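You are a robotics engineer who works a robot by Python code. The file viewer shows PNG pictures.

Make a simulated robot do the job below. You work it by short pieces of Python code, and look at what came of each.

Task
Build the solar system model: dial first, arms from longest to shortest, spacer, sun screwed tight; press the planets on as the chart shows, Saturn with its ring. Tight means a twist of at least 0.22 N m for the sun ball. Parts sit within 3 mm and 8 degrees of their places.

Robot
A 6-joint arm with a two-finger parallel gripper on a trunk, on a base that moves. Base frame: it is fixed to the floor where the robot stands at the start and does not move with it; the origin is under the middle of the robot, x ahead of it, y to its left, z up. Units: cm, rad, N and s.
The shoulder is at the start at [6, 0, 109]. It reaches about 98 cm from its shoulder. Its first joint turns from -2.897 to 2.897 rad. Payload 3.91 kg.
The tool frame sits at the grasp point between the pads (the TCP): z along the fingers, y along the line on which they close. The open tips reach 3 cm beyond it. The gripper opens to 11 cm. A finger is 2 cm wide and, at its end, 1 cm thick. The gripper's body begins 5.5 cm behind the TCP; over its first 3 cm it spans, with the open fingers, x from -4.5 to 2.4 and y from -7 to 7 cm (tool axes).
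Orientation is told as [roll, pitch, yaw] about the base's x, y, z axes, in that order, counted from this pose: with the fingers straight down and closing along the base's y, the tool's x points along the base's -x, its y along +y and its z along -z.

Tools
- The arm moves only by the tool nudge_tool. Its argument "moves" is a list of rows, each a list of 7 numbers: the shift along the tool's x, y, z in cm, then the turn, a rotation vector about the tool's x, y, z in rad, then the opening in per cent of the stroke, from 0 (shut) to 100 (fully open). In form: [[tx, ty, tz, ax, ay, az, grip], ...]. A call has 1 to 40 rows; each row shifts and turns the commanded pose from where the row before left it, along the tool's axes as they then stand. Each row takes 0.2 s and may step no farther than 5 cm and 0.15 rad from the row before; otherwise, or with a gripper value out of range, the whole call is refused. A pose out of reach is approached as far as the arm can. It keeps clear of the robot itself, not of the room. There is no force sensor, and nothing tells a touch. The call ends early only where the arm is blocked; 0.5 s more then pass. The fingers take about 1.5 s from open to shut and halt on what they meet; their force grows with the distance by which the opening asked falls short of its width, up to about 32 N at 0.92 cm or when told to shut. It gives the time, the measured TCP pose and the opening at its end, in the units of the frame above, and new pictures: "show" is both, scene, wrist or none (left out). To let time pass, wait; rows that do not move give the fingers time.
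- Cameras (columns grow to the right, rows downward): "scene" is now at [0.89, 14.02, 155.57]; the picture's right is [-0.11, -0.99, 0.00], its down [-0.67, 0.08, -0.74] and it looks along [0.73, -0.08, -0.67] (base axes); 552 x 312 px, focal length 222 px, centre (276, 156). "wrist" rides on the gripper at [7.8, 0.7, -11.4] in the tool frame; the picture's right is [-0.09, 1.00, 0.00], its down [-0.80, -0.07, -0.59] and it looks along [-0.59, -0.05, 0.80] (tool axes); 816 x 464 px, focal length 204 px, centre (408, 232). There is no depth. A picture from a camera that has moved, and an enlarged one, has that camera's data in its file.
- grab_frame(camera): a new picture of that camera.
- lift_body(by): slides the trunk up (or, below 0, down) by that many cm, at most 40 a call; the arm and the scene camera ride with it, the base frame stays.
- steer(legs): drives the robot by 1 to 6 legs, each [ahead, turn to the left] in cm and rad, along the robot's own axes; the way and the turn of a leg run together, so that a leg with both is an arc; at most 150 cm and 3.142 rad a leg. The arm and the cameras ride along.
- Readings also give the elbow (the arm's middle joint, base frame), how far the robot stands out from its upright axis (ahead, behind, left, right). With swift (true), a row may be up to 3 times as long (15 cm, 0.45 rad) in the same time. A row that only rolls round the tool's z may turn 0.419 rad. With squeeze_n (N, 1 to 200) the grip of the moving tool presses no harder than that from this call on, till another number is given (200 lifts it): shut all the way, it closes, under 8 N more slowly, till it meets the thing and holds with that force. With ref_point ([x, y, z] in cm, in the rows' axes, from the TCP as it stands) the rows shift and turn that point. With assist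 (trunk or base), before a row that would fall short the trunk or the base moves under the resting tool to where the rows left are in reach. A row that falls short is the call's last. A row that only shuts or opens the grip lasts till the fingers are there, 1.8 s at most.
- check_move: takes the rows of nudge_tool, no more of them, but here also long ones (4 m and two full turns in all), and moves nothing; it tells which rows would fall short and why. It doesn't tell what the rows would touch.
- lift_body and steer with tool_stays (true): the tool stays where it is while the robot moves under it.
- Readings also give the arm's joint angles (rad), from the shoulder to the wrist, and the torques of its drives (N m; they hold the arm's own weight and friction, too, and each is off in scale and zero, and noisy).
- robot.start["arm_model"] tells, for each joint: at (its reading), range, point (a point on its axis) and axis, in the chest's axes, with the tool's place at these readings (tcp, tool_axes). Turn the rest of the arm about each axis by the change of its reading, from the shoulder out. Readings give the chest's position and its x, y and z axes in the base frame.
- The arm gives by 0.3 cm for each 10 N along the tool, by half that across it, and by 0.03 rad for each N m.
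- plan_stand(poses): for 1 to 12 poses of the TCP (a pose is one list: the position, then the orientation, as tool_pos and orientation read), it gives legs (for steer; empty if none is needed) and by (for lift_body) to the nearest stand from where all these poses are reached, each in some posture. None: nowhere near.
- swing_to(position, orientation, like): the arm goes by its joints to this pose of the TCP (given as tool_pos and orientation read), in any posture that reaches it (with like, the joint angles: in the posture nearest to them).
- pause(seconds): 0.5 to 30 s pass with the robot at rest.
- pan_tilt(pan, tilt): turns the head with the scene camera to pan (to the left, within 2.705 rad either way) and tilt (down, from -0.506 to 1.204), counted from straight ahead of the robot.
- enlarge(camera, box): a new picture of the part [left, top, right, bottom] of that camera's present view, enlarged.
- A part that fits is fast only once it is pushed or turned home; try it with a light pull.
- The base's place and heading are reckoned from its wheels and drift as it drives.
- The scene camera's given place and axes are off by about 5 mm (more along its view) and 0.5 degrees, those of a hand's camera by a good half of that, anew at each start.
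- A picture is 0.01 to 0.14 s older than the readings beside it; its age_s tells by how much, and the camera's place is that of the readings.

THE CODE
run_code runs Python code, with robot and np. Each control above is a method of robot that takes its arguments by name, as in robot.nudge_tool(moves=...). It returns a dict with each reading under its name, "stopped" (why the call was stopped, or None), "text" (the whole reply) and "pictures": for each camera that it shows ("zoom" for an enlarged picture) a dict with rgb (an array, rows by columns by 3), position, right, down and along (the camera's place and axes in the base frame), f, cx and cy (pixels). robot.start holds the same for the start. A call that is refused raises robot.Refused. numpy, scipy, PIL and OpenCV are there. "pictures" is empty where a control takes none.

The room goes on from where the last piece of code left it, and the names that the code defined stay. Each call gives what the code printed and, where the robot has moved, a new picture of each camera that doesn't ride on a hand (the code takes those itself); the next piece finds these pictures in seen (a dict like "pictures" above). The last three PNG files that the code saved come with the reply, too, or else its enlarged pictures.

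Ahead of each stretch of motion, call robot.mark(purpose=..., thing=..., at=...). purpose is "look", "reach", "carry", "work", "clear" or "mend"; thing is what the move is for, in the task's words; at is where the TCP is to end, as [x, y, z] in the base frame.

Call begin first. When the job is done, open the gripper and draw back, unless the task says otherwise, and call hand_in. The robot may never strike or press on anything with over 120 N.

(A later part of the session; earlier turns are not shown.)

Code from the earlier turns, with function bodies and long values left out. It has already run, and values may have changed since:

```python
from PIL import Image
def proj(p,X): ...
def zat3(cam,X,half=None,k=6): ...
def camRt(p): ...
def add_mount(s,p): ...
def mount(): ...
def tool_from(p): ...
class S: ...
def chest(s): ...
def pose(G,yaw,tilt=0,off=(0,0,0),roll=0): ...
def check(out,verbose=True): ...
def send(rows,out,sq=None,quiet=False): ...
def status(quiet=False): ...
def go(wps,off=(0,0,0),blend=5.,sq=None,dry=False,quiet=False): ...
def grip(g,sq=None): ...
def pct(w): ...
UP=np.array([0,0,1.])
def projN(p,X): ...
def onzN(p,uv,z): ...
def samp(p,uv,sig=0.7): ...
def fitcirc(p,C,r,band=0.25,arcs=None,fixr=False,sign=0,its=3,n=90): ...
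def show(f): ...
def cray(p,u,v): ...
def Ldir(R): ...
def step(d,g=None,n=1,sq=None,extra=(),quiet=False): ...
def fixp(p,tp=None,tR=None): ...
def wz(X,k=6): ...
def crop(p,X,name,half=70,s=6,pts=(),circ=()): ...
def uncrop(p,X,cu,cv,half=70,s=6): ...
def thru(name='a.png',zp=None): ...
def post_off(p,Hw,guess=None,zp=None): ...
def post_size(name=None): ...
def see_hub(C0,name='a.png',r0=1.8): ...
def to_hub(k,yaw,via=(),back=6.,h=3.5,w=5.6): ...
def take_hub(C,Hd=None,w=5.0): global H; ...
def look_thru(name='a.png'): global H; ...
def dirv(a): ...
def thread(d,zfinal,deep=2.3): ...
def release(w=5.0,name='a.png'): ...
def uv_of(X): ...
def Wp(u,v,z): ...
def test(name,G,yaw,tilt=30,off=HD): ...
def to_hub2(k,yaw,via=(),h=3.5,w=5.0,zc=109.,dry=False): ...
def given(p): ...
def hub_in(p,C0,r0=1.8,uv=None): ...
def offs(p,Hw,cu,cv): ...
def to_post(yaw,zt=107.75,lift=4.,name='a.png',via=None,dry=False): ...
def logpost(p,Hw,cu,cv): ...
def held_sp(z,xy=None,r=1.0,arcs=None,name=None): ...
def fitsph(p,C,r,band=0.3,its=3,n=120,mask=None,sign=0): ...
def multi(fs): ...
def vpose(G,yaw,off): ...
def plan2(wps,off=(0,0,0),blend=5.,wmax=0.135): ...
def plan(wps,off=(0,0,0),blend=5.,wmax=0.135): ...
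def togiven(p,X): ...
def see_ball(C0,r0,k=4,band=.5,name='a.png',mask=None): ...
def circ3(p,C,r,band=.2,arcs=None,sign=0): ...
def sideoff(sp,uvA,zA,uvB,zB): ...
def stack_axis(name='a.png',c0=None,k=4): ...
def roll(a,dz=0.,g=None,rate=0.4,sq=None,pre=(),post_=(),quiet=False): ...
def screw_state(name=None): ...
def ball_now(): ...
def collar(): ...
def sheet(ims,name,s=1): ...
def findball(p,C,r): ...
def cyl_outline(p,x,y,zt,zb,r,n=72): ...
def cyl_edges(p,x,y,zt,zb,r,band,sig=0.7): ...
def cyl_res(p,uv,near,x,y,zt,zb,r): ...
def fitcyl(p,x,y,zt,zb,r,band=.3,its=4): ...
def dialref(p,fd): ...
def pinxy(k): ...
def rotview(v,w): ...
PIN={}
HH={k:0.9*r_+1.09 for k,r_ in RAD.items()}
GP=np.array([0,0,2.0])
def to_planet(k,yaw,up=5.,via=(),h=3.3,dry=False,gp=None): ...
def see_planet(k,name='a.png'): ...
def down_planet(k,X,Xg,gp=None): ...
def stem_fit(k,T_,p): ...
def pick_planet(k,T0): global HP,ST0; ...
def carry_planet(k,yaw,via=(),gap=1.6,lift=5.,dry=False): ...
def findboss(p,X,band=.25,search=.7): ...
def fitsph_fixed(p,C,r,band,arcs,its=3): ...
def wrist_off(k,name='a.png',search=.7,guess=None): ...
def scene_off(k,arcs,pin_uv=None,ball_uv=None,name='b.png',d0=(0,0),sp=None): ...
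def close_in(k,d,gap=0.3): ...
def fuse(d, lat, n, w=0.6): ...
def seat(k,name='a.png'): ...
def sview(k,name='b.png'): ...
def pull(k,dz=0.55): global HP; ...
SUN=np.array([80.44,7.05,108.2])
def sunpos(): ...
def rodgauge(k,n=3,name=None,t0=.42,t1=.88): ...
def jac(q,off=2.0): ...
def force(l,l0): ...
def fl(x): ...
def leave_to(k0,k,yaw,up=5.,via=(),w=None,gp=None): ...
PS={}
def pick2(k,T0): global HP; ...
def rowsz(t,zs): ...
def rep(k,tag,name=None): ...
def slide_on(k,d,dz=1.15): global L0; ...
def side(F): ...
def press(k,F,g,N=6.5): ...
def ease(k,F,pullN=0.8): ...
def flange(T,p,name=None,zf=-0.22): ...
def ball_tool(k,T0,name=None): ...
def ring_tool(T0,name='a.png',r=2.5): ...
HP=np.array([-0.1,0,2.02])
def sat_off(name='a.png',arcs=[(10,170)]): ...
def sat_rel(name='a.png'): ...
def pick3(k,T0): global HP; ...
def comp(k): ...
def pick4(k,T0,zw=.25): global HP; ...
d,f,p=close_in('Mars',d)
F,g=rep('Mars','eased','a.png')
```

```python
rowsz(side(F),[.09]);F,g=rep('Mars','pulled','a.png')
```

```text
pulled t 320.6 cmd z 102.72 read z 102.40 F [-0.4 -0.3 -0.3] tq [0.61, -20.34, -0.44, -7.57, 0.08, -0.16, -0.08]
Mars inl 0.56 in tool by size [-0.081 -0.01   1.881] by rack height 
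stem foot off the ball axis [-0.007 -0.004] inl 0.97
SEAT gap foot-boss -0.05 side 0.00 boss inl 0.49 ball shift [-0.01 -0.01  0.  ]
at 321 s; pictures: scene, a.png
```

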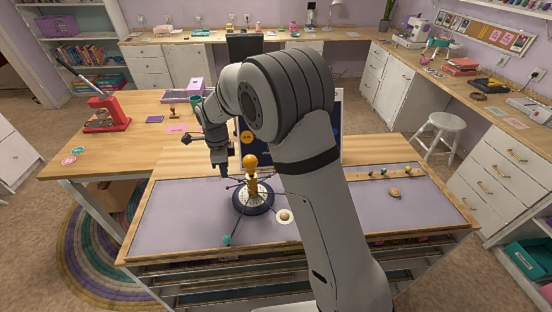

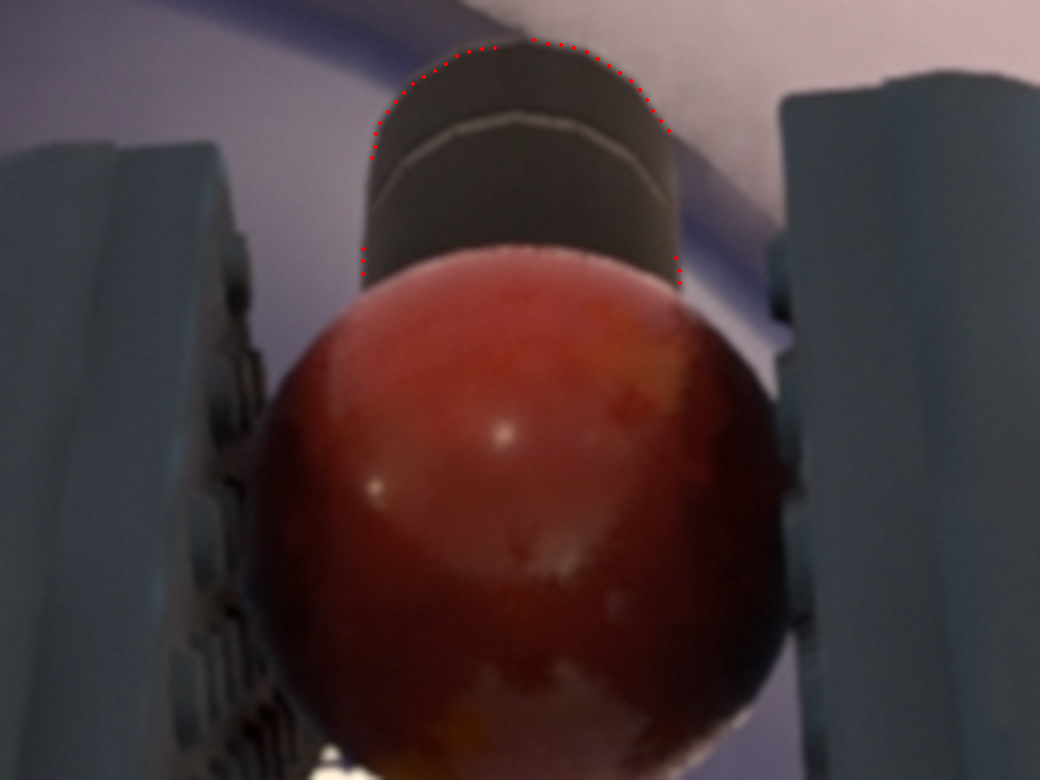

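```python
rowsz(np.zeros(2),[.09]);F,g=rep('Mars','pulled','a.png')
```

```text
pulled t 320.9 cmd z 102.81 read z 102.60 F [-0.3  2.4 -2.6] tq [1.87, -21.31, -0.11, -7.85, -0.35, 0.15, -0.06]
Mars inl 0.57 in tool by size [-0.083 -0.01   1.886] by rack height 
stem foot off the ball axis [-0.007 -0.004] inl 0.97
SEAT gap foot-boss -0.05 side 0.00 boss inl 0.50 ball shift [-0.01 -0.01  0.  ]
at 321 s; pictures: scene, a.png
```

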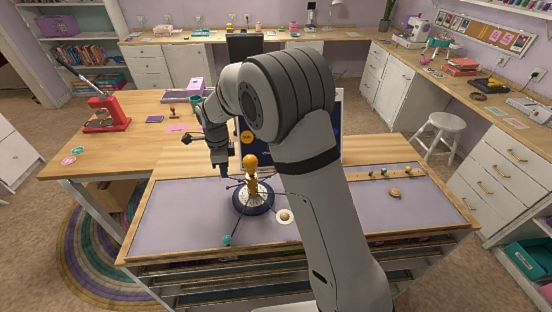

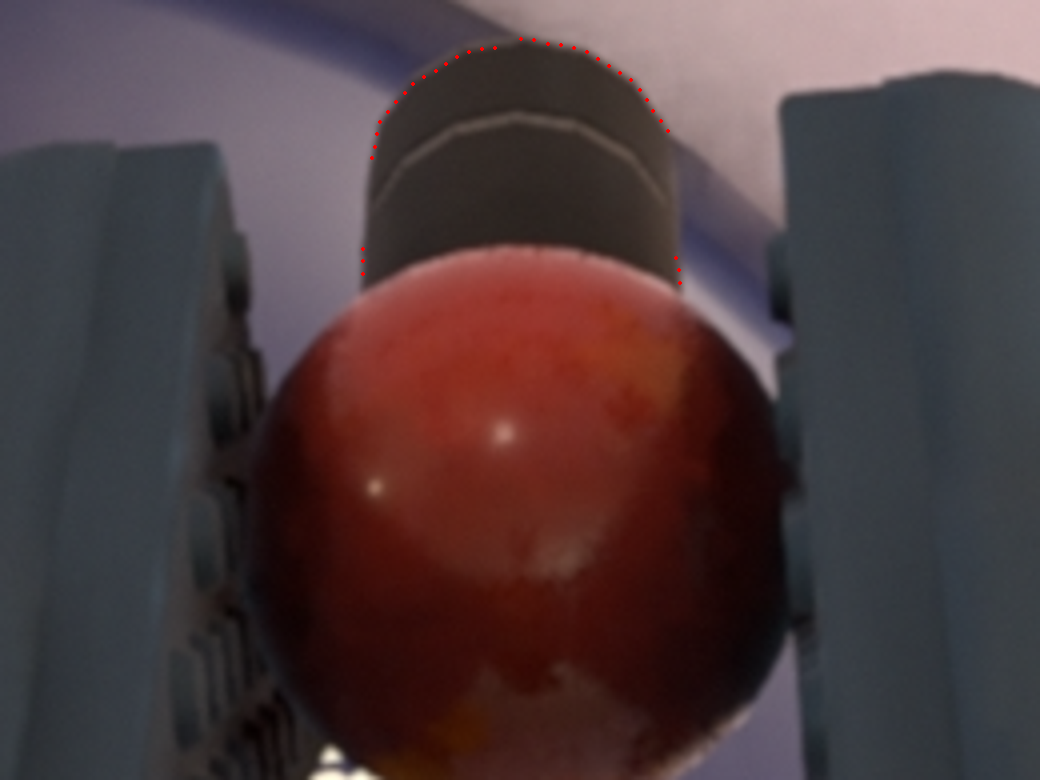

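```python
X,Xg=leave_to('Mars','Earth',-85,up=5.,via=[(Wp(8,4,106.3),-85),(Wp(8,-16,106.),-85)]);sview('Mars')
```

```text
t 321.7 tcp [ 81.27  16.85 102.52] err [ 0.06  -0.077 -0.286] [ 0.0036 -0.0007 -0.0053] w 3.08 tq [0.06, -19.45, -0.24, -7.81, -0.03, 0.08, 0.02]
rows 19 ik err 0.00 limit margin 0.81 min j6 0.94 max dq 0.08 end q [0.6  0.67 0.   1.53 0.   0.94 0.91]
t 325.9 tcp [103.   -38.04  98.64] err [-0.2   -0.274 -0.244] [-0.0012 -0.0034 -0.0054] w 3.54 tq [0.37, -22.9, -0.36, -8.1, -0.03, -0.05, -0.03]
Earth inl 0.89 by size [103.52 -37.76  93.72] by height [103.5  -37.71  93.82] given [103.34 -38.01  93.48]
at 326 s; pictures: scene, a.png, b.png
```

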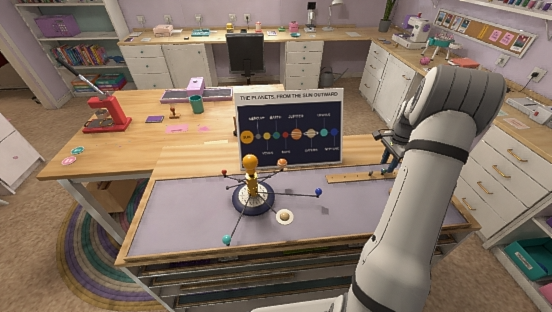

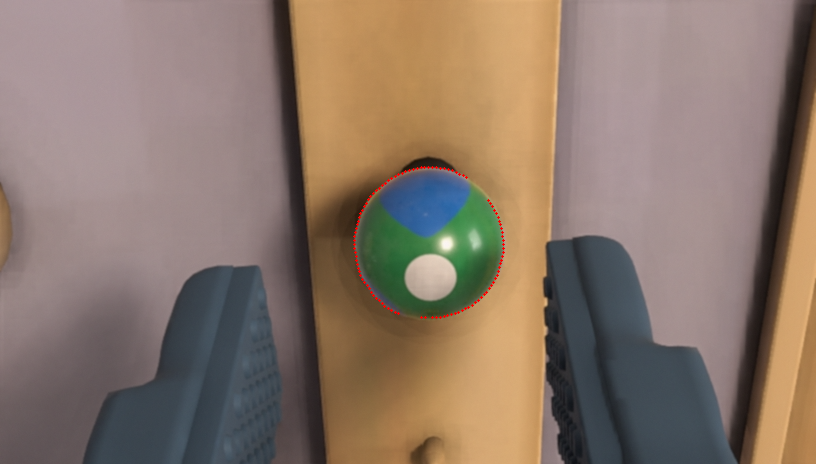

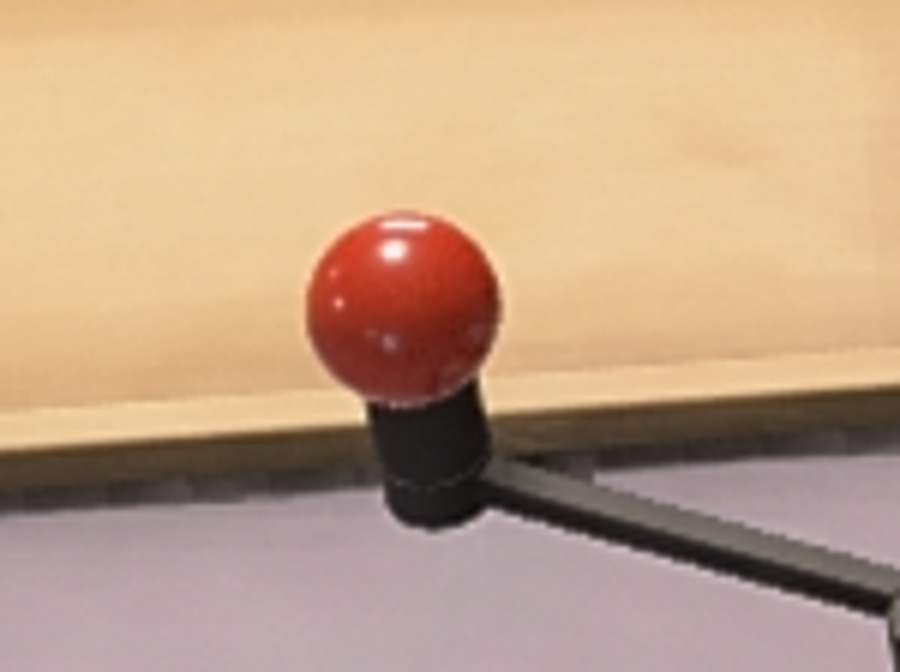

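```python
ims=[]
for k in ['Neptune','Uranus','Saturn','Jupiter','Mars']:
    sp=zat3('scene',PS[k]);u,v=proj(sp,PS[k]);a=np.array(Image.fromarray(sp['rgb']).crop((int(u-20),int(v-22),int(u+20),int(v+18))).resize((280,280),Image.BICUBIC)).astype(float)
    ims.append((255*(a/255)**.55).astype(np.uint8))
Image.fromarray(np.hstack(ims)).save('b.png')
T_,f,p=down_planet('Earth',X,Xg)
```

```text
t 327.2 tcp [103.13 -38.12  95.56] err [-0.321 -0.294 -0.124] [-0.0025 -0.0029 -0.006 ] w 3.15 tq [0.47, -23.99, -0.13, -7.23, 0.01, 0.07, -0.08]
Earth inl 0.71 in tool by size [0.06  0.082 1.994] by rack height [0.065 0.082 1.985]
at 327 s; pictures: scene, b.png, a.png
```

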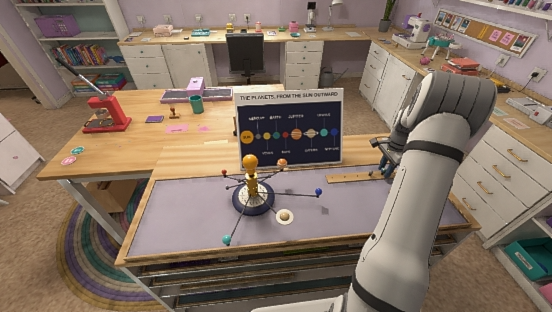

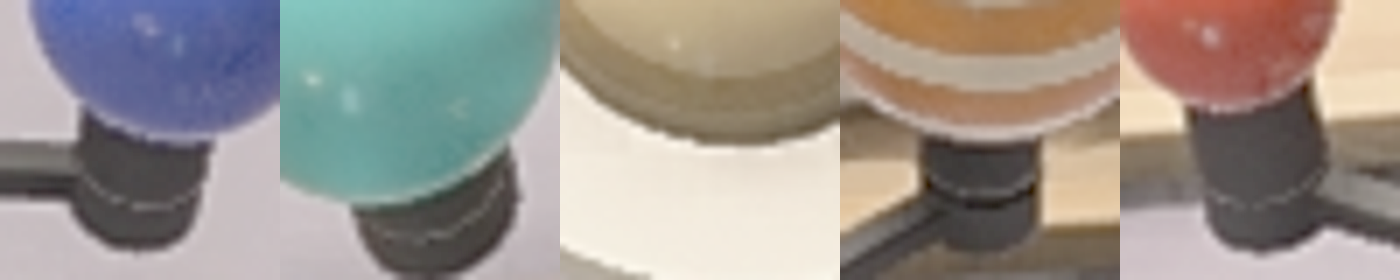

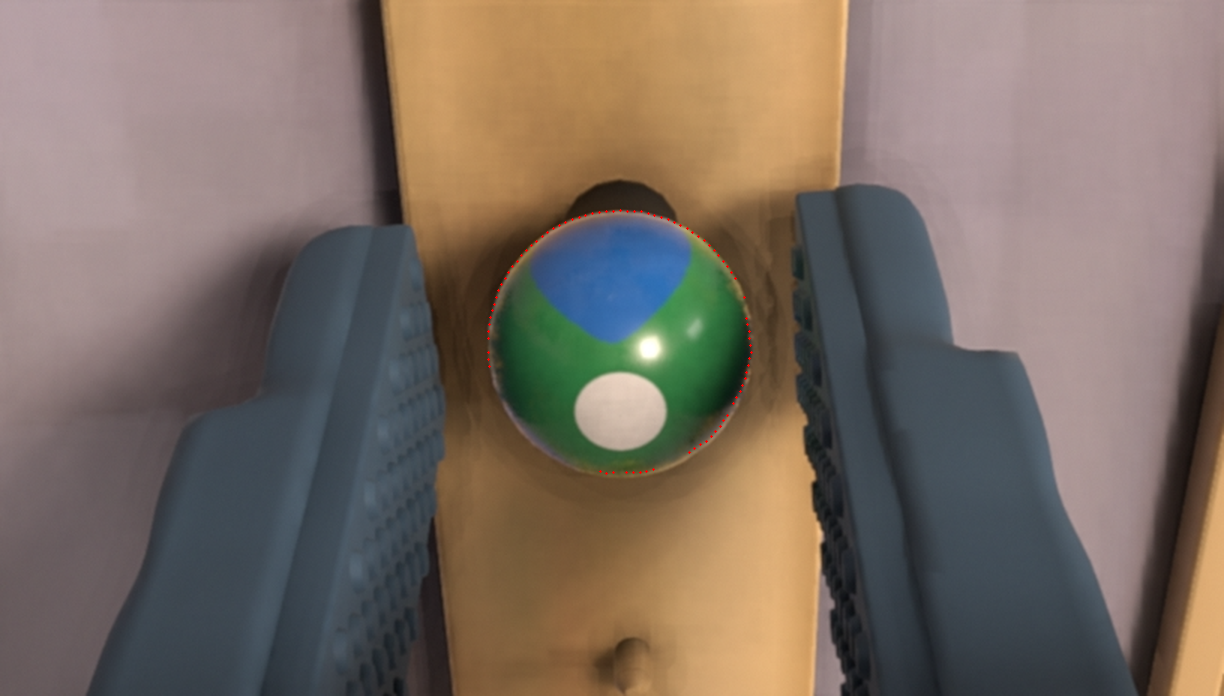

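```python
SO=pick4('Earth',T_,.5)
robot.mark(purpose='carry',thing='Earth',at=fl(PIN['Earth']+UP*(HH['Earth']+HP[2])))
carry_planet('Earth',-85,lift=6.,via=[(Wp(8,-20,106.7),-85),(Wp(8,6.8,107.3),-85)])
Tn,f,p=ball_tool('Earth',HP);stem_fit('Earth',HP,p)
d,f,p=wrist_off('Earth')
Image.fromarray(zat3('scene',Wp(-2,5,108),k=4)['rgb']).resize((1104,624),Image.LANCZOS).save('b.png')
```

```text
t 328.3 tcp [103.24 -37.94  95.67] err [-0.262 -0.138 -0.023] [-0.003  -0.0017 -0.0045] w 2.06 tq [0.14, -22.6, -0.52, -7.4, -0.03, 0.05, -0.03]
inl 0.66 by size [ 0.002 -0.002  2.099] z by rack 2.07 HP [0.026 0.    2.058]
stem foot off the ball axis [ 0.007 -0.005] inl 1.00
rows 22 ik err 0.00 limit margin 0.70 min j6 0.89 max dq 0.11 end q [-0.51  0.33  0.    1.86 -0.    0.95  2.03]
t 333.1 tcp [ 75.9   13.55 106.1 ] err [-0.059 -0.064 -0.379] [-0.0016 -0.0012 -0.005 ] w 2.06 tq [0.83, -17.34, -0.32, -7.41, 0.02, 0.03, -0.03]
Earth inl 0.56 in tool by size [-0.09  -0.01   2.268] by rack height 
stem foot off the ball axis [-0.011 -0.031] inl 0.65
boss inl 0.49 size -0.004 offset world [-0.079 -0.009] tool [ 0.024 -0.075] foot gap to pin tip 1.37 pin given [75.82 13.59 99.78]
at 333 s; pictures: scene, c.png, a.png, b.png
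```

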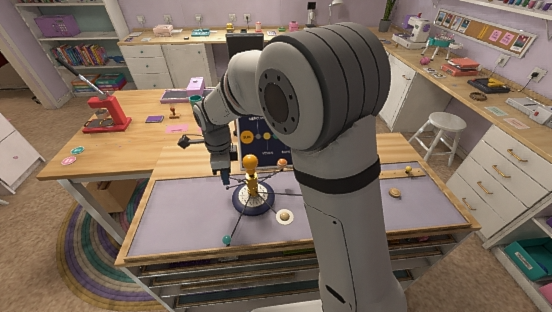

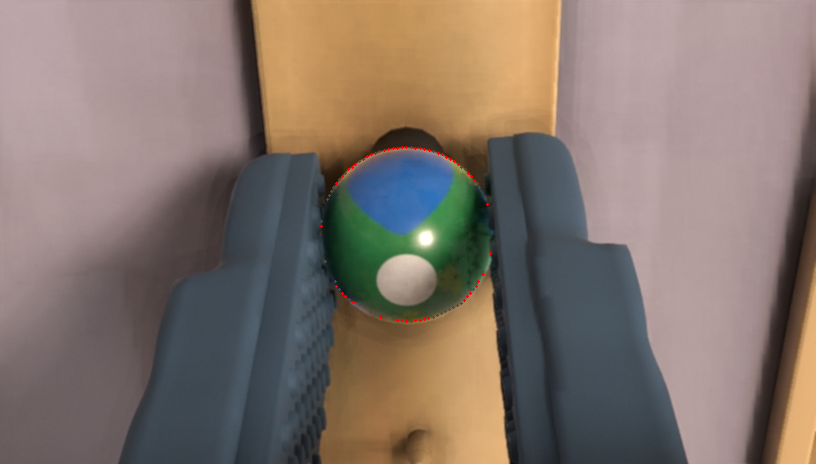

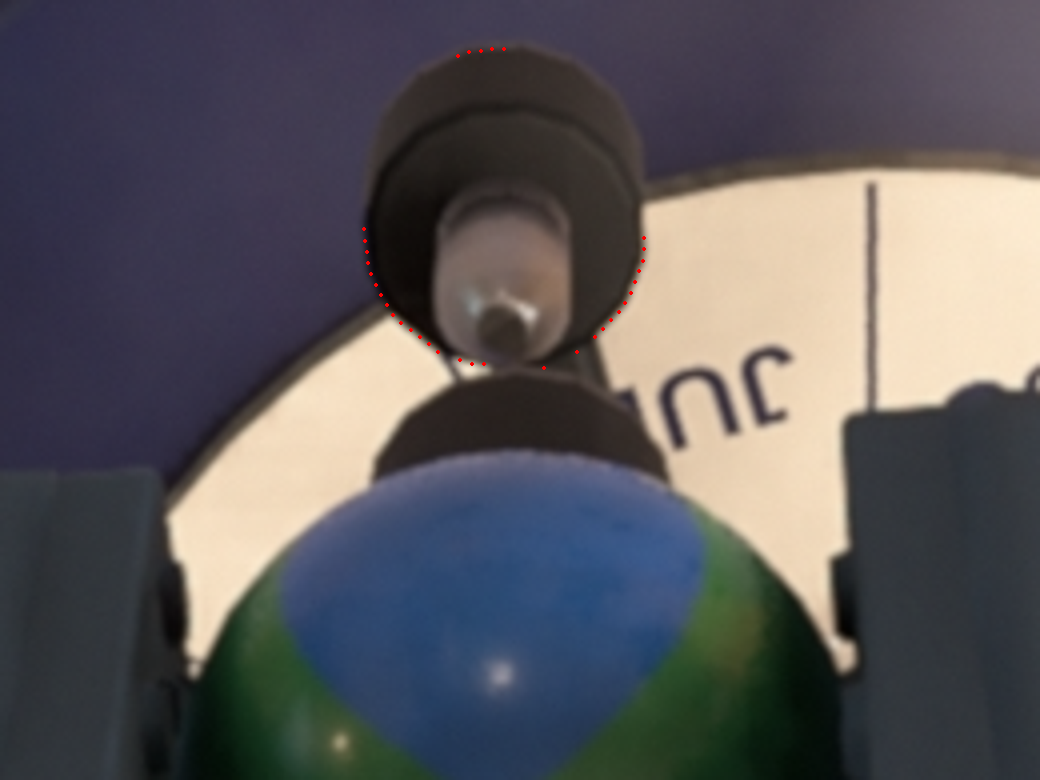

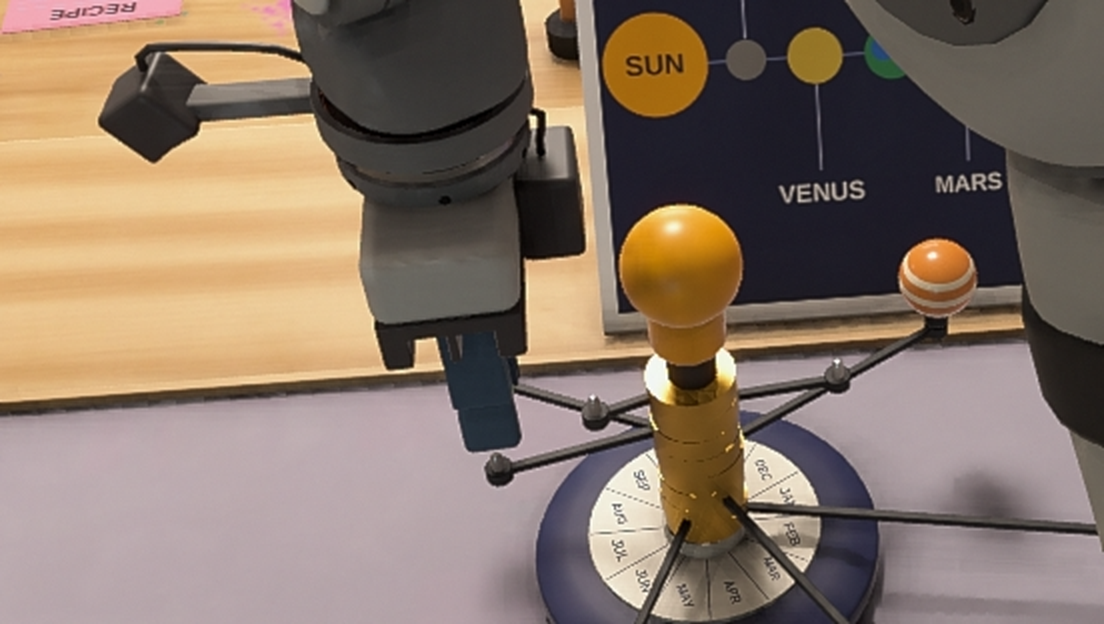

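```python
d,f,p=close_in('Earth',d,gap=0.45)
```

```text
rows 4 ik err 0.00 limit margin 0.69 min j6 0.92 max dq 0.01 end q [-0.51  0.34  0.    1.88 -0.    0.92  2.03]
t 334.1 tcp [ 75.83  13.39 105.14] err [-0.036 -0.156 -0.198] [-0.0031 -0.0013 -0.006 ] w 2.06 tq [0.32, -16.46, -0.15, -8.02, -0.02, -0.1, -0.05]
boss inl 0.58 size -0.005 offset world [0.09 0.03] tool [-0.01   0.094] foot gap to pin tip 0.33 pin given [75.92 13.46 99.85]
at 334 s; pictures: scene, a.png
```

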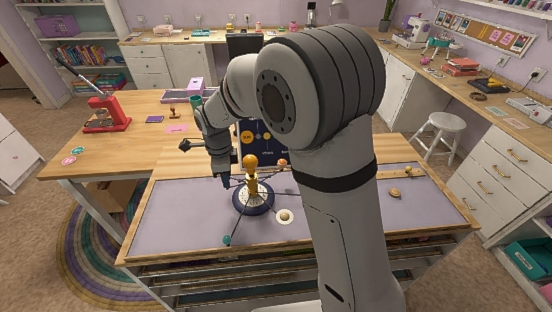

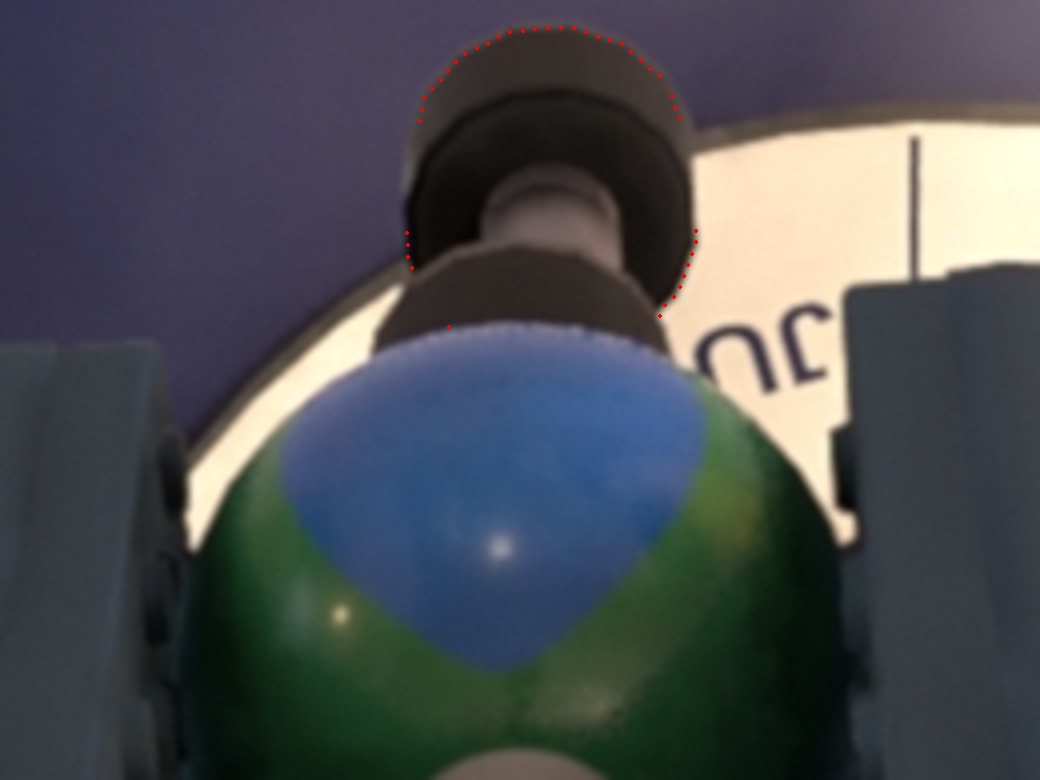

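```python
F,g=slide_on('Earth',0.6*(d-0.04*S.R[:2,0]),1.15)
assert F[2]<5.5 and g<0.35
F,g=press('Earth',F,min(g,0.15),7.5)
```

```text
slid t 335.1 cmd z 104.18 read z 104.10 F [ 2.9 -0.2  3.4] tq [-0.92, -15.57, -0.37, -5.63, 0.18, 0.32, 0.01]
Earth inl 0.60 in tool by size [ 0.024 -0.003  2.04 ] by rack height 
stem foot off the ball axis [-0.009 -0.006] inl 1.00
SEAT gap foot-boss -0.02 side 0.05 boss inl 0.47 ball shift [-0.01 -0.    0.  ]
pressed t 335.7 cmd z 103.96 read z 103.92 F [1.4 0.  5.6] tq [0.57, -13.85, -0.15, -5.71, 0.18, 0.15, -0.11]
Earth inl 0.62 in tool by size [ 0.028 -0.005  2.033] by rack height 
stem foot off the ball axis [-0.011 -0.002] inl 0.97
SEAT gap foot-boss -0.08 side 0.00 boss inl 0.49 ball shift [-0.01 -0.01  0.  ]
at 336 s; pictures: scene, a.png, b.png
```

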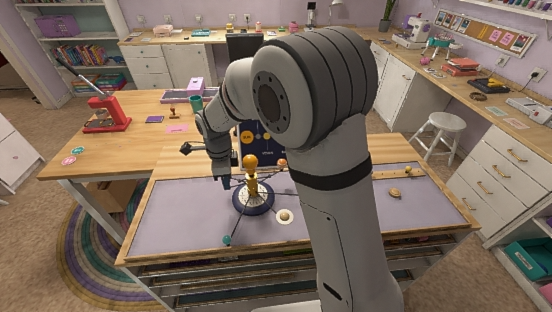

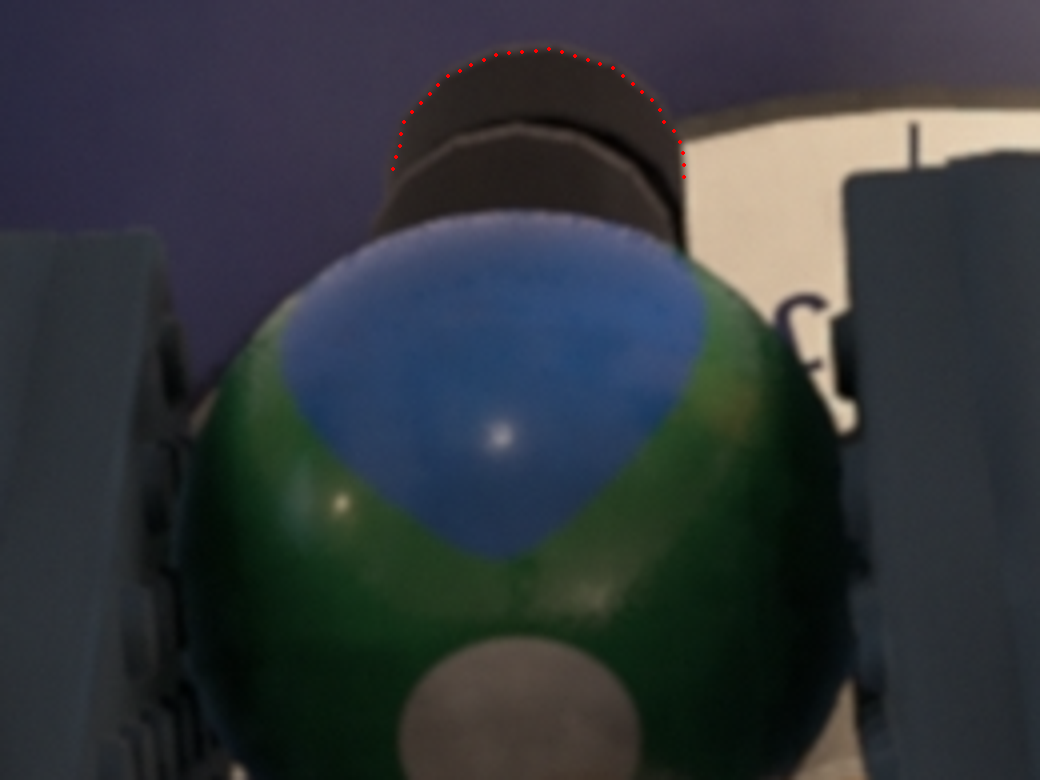

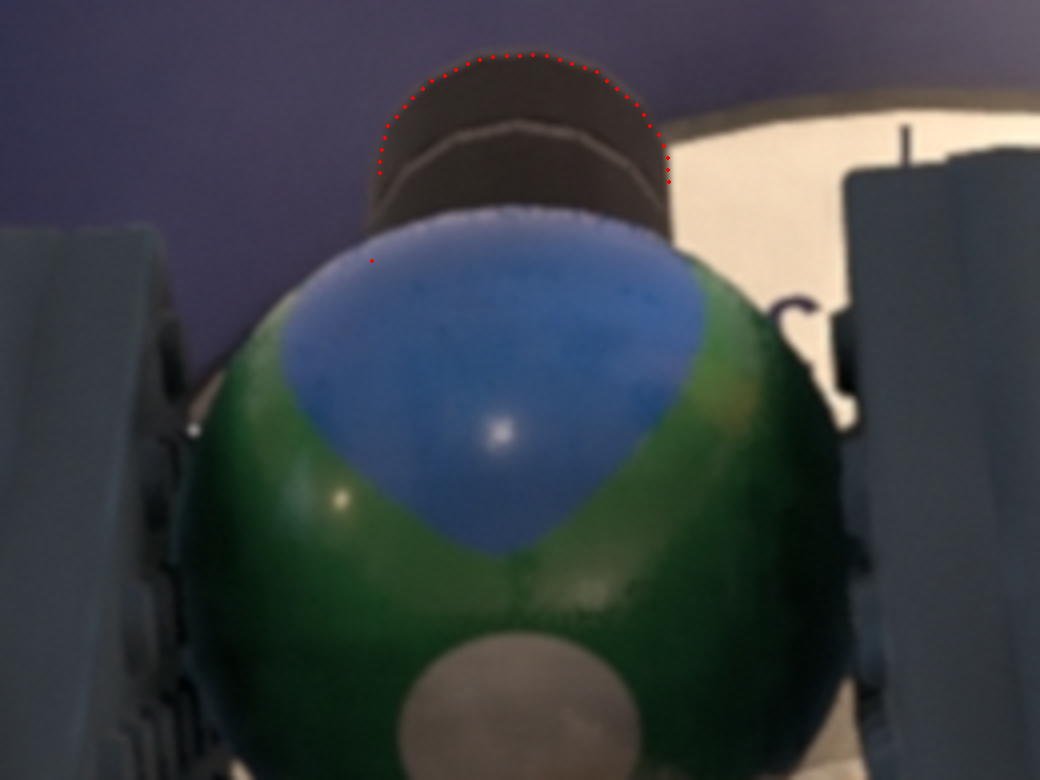

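```python
rowsz(side(F),[.2,.13]);F,g=rep('Earth','eased','a.png')
if F[2]>-1.6 and g<0.0:
    rowsz(side(F),[float(np.clip((F[2]+2.5)*.032,.05,.14))]);F,g=rep('Earth','pulled','a.png')
```

```text
eased t 336.3 cmd z 104.29 read z 103.95 F [ 1.6  0.6 -5.1] tq [0.33, -19.5, -0.16, -8.65, 0.04, 0.19, -0.05]
Earth inl 0.60 in tool by size [ 0.022 -0.005  2.044] by rack height 
stem foot off the ball axis [-0.012 -0.002] inl 0.95
SEAT gap foot-boss -0.08 side 0.00 boss inl 0.49 ball shift [-0.01 -0.01  0.  ]
at 336 s; pictures: scene, a.png
```

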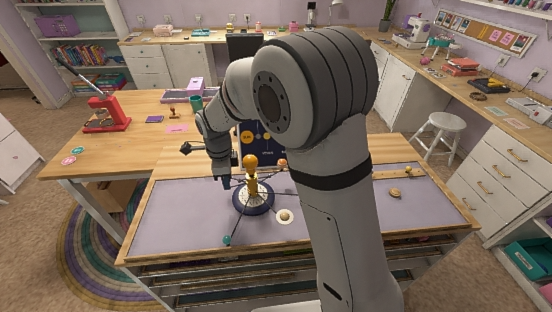

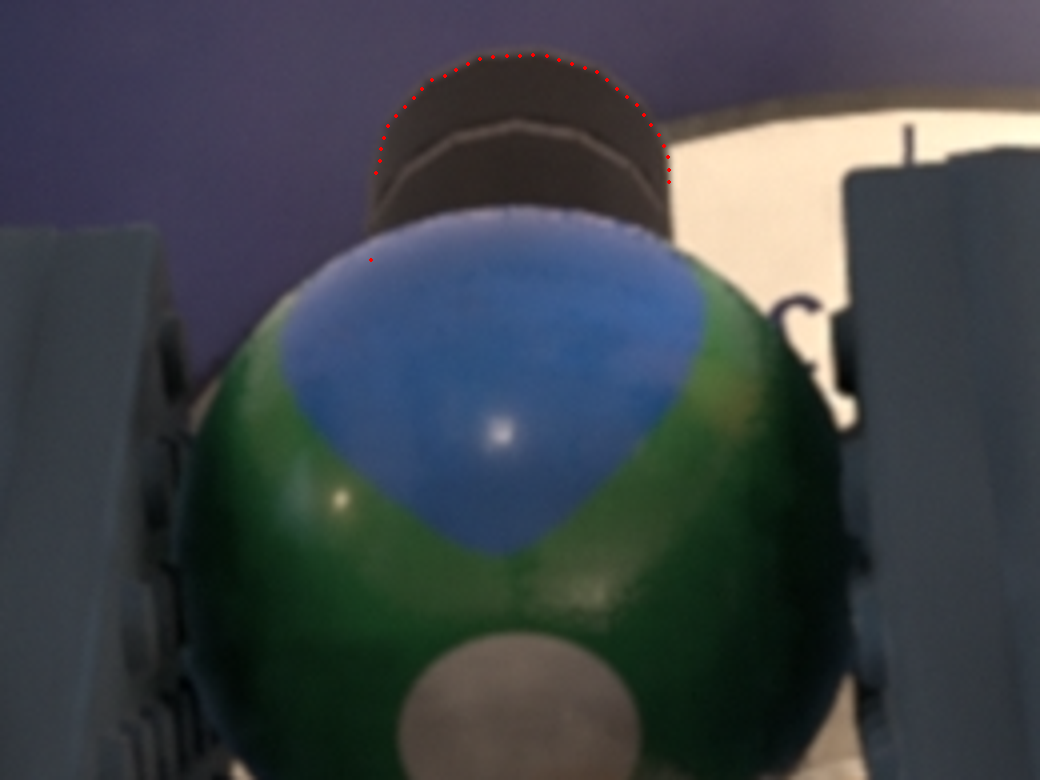

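```python
CAM=np.array([7.8,.7,-11.4])
for k,yaws in (('Venus',(-55,-50,-45,-40,-35)),('Mercury',(-80,-70,-60))):
  for yaw in yaws:
    o=[]
    for gap in (2.4,1.1,0):
        p_,R_=vpose(PIN[k]+UP*(HH[k]+gap),yaw,GP);c=p_+R_@CAM;t=PIN[k]-UP*.3;e=(t-c)/np.linalg.norm(t-c);s=(SUN-c)@e
        o.append(np.linalg.norm(SUN-c-s*e)-2.3-0.65*s/np.linalg.norm(t-c))
    print(k,yaw,'view margin',np.round(o,2),'sun in tool',(R_.T@(SUN-p_)).round(2))
X,Xg=leave_to('Earth','Venus',-45,up=5.3,via=[(Wp(8,7,107.3),-85),(Wp(8,-20,106.5),-78)]);sview('Earth')
```

```text
Venus -55 view margin [0.41 0.26 0.13] sun in tool [ 5.32  2.69 -3.1 ]
Venus -50 view margin [0.64 0.52 0.42] sun in tool [ 5.06  3.14 -3.1 ]
Venus -45 view margin [0.9  0.81 0.74] sun in tool [ 4.77  3.57 -3.1 ]
Venus -40 view margin [1.17 1.11 1.06] sun in tool [ 4.44  3.97 -3.1 ]
Venus -35 view margin [1.45 1.41 1.39] sun in tool [ 4.08  4.34 -3.1 ]
Mercury -80 view margin [3.35 3.47 3.58] sun in tool [-3.91  0.7  -2.28]
Mercury -70 view margin [3.38 3.51 3.62] sun in tool [-3.97  0.01 -2.28]
Mercury -60 view margin [3.39 3.51 3.62] sun in tool [-3.91 -0.68 -2.28]
t 337.1 tcp [ 75.98  13.6  104.14] err [ 0.004  0.044 -0.147] [-0.0011 -0.0037 -0.0062] w 3.43 tq [0.4, -17.17, -0.3, -7.4, 0.04, 0.01, -0.05]
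rows 22 ik err 0.00 limit margin 0.69 min j6 0.92 max dq 0.14 end q [0.73 0.81 0.   1.25 0.   1.07 0.09]
t 342.0 tcp [106.59 -47.35  98.9 ] err [-0.106 -0.18   0.015] [-0.0024 -0.0039 -0.0053] w 3.43 tq [0.36, -25.62, -0.31, -7.75, -0.07, -0.02, 0.02]
Venus inl 0.82 by size [106.99 -47.2   93.54] by height [106.98 -47.19  93.56] given [106.89 -47.37  93.55]
at 342 s; pictures: scene, a.png, b.png
```

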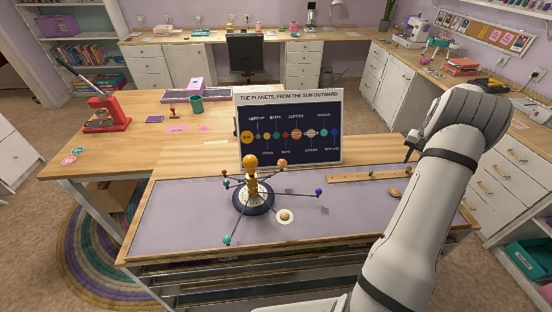

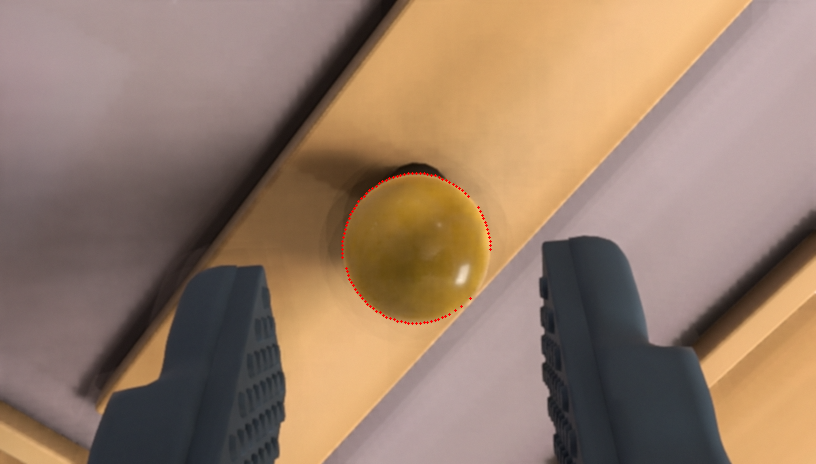

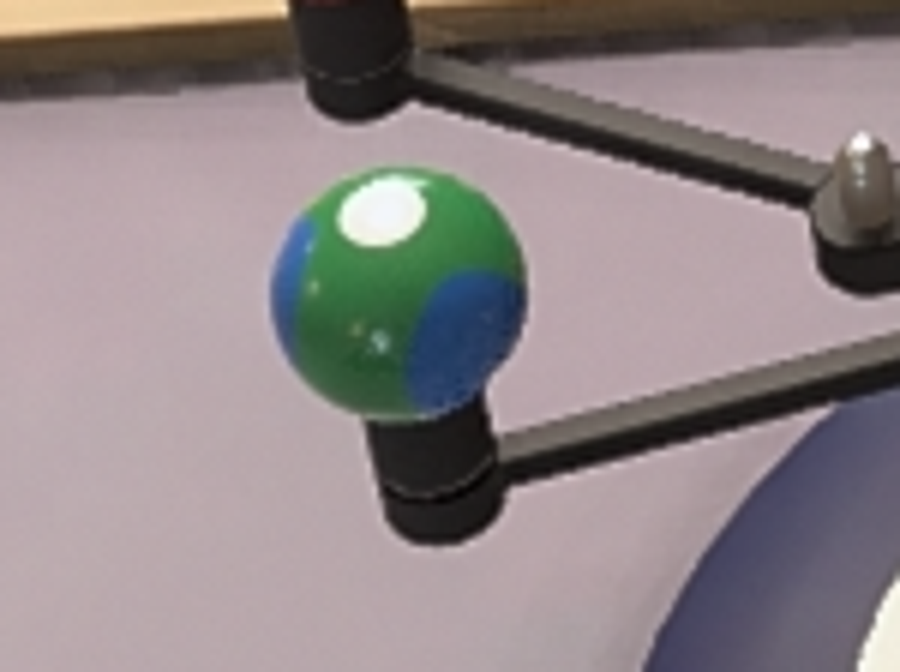

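```python
def seams(ks,name='b.png',n=3):
    ims=[];out={}
    for k in ks:
        sps=[zat3('scene',PS[k]) for _ in range(n)];sp=dict(sps[0]);sp['rgb']=np.mean([s['rgb'] for s in sps],0).astype(np.uint8)
        fb=findboss(sp,PS[k],search=0);B=np.array([fb['x'],fb['y'],PS[k][2]])
        h=sp['position']-B;a0=np.arctan2(h[1],h[0]);zs=np.linspace(-.9,.6,76);A=a0+np.radians(np.linspace(-28,28,15))
        X=B+np.stack([.54*np.cos(A)[:,None]+0*zs,.54*np.sin(A)[:,None]+0*zs,0*A[:,None]+zs],-1)
        I=samp(sp,projN(sp,X),.3).mean(-1).mean(0)
        m=(zs>-.25)&(zs<.4);zl=zs[m][I[m].argmax()];zd=zs[m][I[m].argmin()];base=np.median(I[(zs>-.45)&(zs<-.2)])
        print(k,'light line at %.2f, darkest at %.2f, dark/base %.2f'%(zl,zd,I[m].min()/base),'boss',B.round(2),'inl %.2f'%fb['inl']);out[k]=zl
        u,v=proj(sp,B);a=np.array(Image.fromarray(sp['rgb']).crop((int(u-17),int(v-17),int(u+17),int(v+17))).resize((272,272),Image.BICUBIC)).astype(float)
        ims.append((255*np.clip(a/130,0,1)**.6).astype(np.uint8))
    Image.fromarray(np.hstack(ims)).save(name);return out
seams(['Neptune','Uranus','Jupiter','Mars','Earth'])
for l in S.log[-12:]: print(l['t'],np.round(l['cp'],2),l['tp'],l['w'],l['tq'])
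```

```text
Neptune light line at 0.00, darkest at 0.18, dark/base 0.95 boss [ 83.95 -14.91  94.46] inl 0.61
Uranus light line at 0.00, darkest at 0.38, dark/base 0.89 boss [60.07  7.57 95.55] inl 0.47
Jupiter light line at 0.14, darkest at -0.02, dark/base 0.44 boss [89.99 -0.82 97.74] inl 0.44
Mars light line at -0.02, darkest at -0.14, dark/base 1.00 boss [80.93 17.24 98.83] inl 0.50
Earth light line at 0.16, darkest at 0.02, dark/base 0.41 boss [75.55 13.85 99.92] inl 0.60
320.9 [ 81.21  16.93 102.81] [81.25, 16.99, 102.48] 1.66 [1.87, -21.31, -0.11, -7.85, -0.35, 0.15, -0.06]
321.7 [ 81.21  16.93 102.81] [81.22, 16.8, 102.58] 3.08 [0.06, -19.45, -0.24, -7.81, -0.03, 0.08, 0.02]
325.9 [103.2  -37.77  98.88] [102.92, -38.03, 98.62] 3.54 [0.37, -22.9, -0.36, -8.1, -0.03, -0.05, -0.03]
327.2 [103.45 -37.83  95.69] [103.24, -38.08, 95.58] 3.15 [0.47, -23.99, -0.13, -7.23, 0.01, 0.07, -0.08]
328.3 [103.5  -37.8   95.69] [103.2, -38.04, 95.69] 2.06 [0.14, -22.6, -0.52, -7.4, -0.03, 0.05, -0.03]
333.1 [ 75.96  13.62 106.48] [76.1, 13.51, 106.12] 2.06 [0.83, -17.34, -0.32, -7.41, 0.02, 0.03, -0.03]
334.1 [ 75.87  13.55 105.33] [75.87, 13.63, 105.13] 2.06 [0.32, -16.46, -0.15, -8.02, -0.02, -0.1, -0.05]
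335.1 [ 75.93  13.55 104.18] [75.9, 13.51, 104.05] 2.06 [-0.92, -15.57, -0.37, -5.63, 0.18, 0.32, 0.01]
335.7 [ 75.96  13.56 103.96] [75.96, 13.57, 104.04] 2.06 [0.57, -13.85, -0.15, -5.71, 0.18, 0.15, -0.11]
336.3 [ 75.97  13.56 104.29] [75.97, 13.58, 104.04] 2.06 [0.33, -19.5, -0.16, -8.65, 0.04, 0.19, -0.05]
337.1 [ 75.97  13.56 104.29] [76.04, 13.51, 104.19] 3.43 [0.4, -17.17, -0.3, -7.4, 0.04, 0.01, -0.05]
342.0 [106.7  -47.17  98.88] [106.4, -47.15, 98.82] 3.43 [0.36, -25.62, -0.31, -7.75, -0.07, -0.02, 0.02]
at 342 s; pictures: b.png
```

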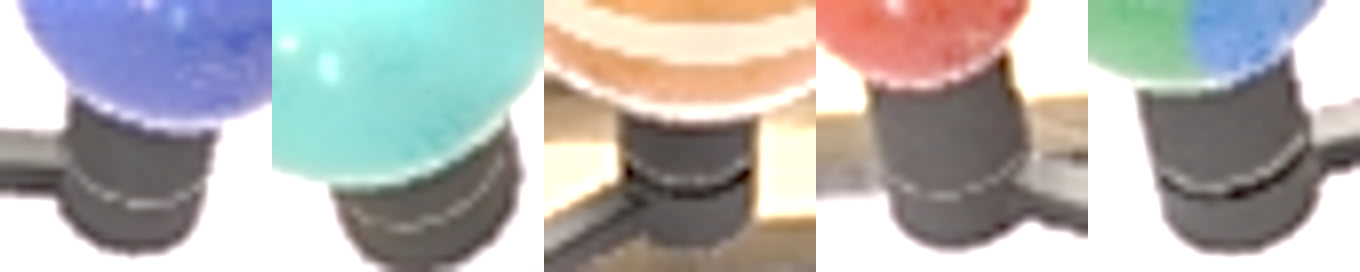

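```python
T_,f,p=down_planet('Venus',X,Xg)
```

```text
t 343.4 tcp [106.92 -47.46  95.49] err [-0.029 -0.207 -0.069] [-0.0012 -0.0049 -0.0046] w 3.15 tq [0.75, -25.98, -0.29, -7.55, -0.02, 0.0, -0.1]
Venus inl 0.90 in tool by size [-0.01   0.166  2.032] by rack height [0.062 0.172 1.908]
at 343 s; pictures: scene, a.png
```

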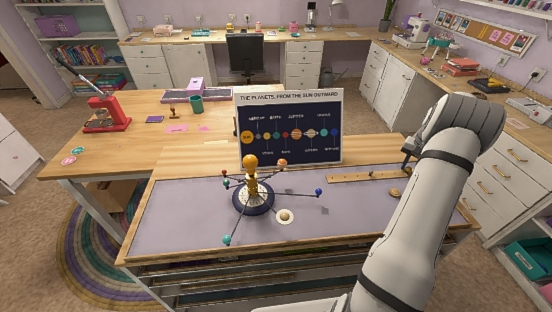

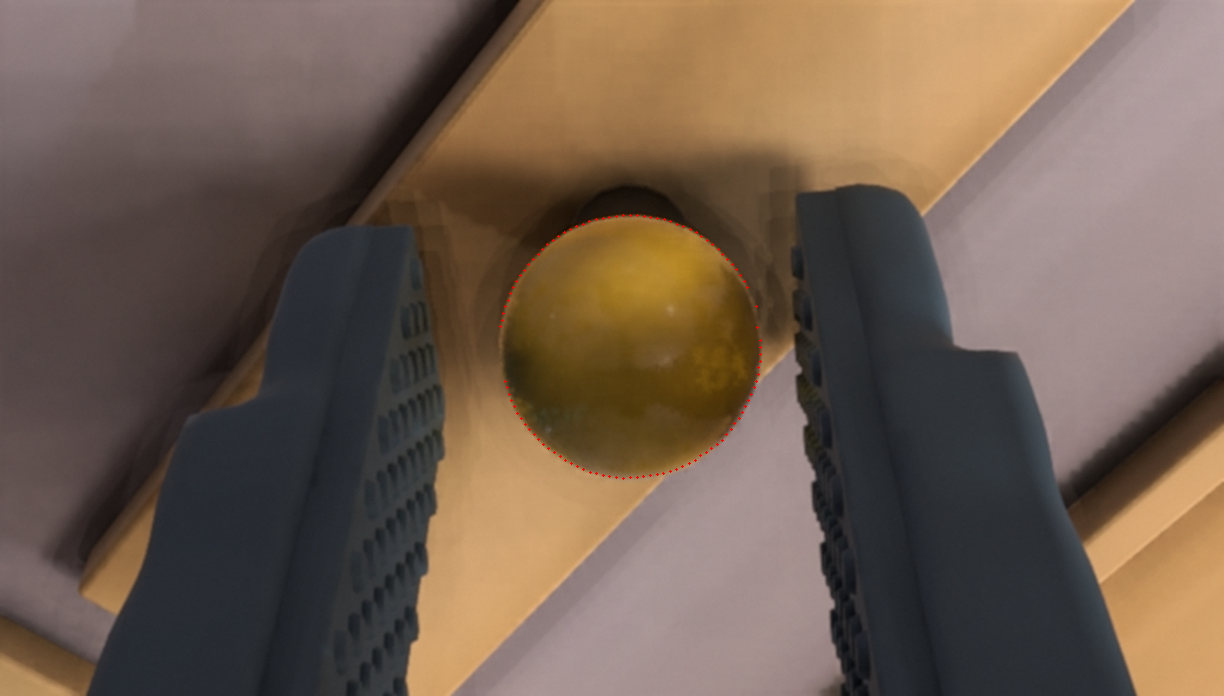

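```python
SO=pick4('Venus',T_,.5)
robot.mark(purpose='carry',thing='Venus',at=fl(PIN['Venus']+UP*(HH['Venus']+HP[2])))
carry_planet('Venus',-45,lift=9.)
Tn,f,p=ball_tool('Venus',HP);stem_fit('Venus',HP,p)
d,f,p=wrist_off('Venus')
Image.fromarray(zat3('scene',Wp(0,-4,107),k=4)['rgb']).resize((1104,624),Image.LANCZOS).save('b.png')
```

```text
t 344.3 tcp [106.81 -47.29  95.52] err [-0.188 -0.134 -0.033] [-0.0018 -0.0055 -0.0063] w 2.04 tq [0.75, -25.67, -0.59, -8.12, -0.02, 0.09, -0.07]
inl 0.77 by size [-0.009 -0.007  1.945] z by rack 1.96 HP [-0.025 -0.008  1.972]
stem foot off the ball axis [0.006 0.002] inl 1.00
rows 21 ik err 0.00 limit margin 0.63 min j6 0.94 max dq 0.12 end q [-0.23  0.26  0.    1.94 -0.    0.94  1.04]
t 348.8 tcp [ 83.02   1.79 107.38] err [-0.169  0.001 -0.105] [-0.0022 -0.0053 -0.0052] w 2.03 tq [0.33, -14.96, -0.33, -7.41, -0.05, -0.01, 0.02]
Venus inl 0.77 in tool by size [-0.035 -0.003  1.969] by rack height 
stem foot off the ball axis [ 0.014 -0.001] inl 0.95
boss inl 0.72 size -0.005 offset world [ 0.201 -0.01 ] tool [-0.185  0.078] foot gap to pin tip 1.54 pin given [ 83.26   1.77 100.98]
at 349 s; pictures: scene, c.png, a.png, b.png
```

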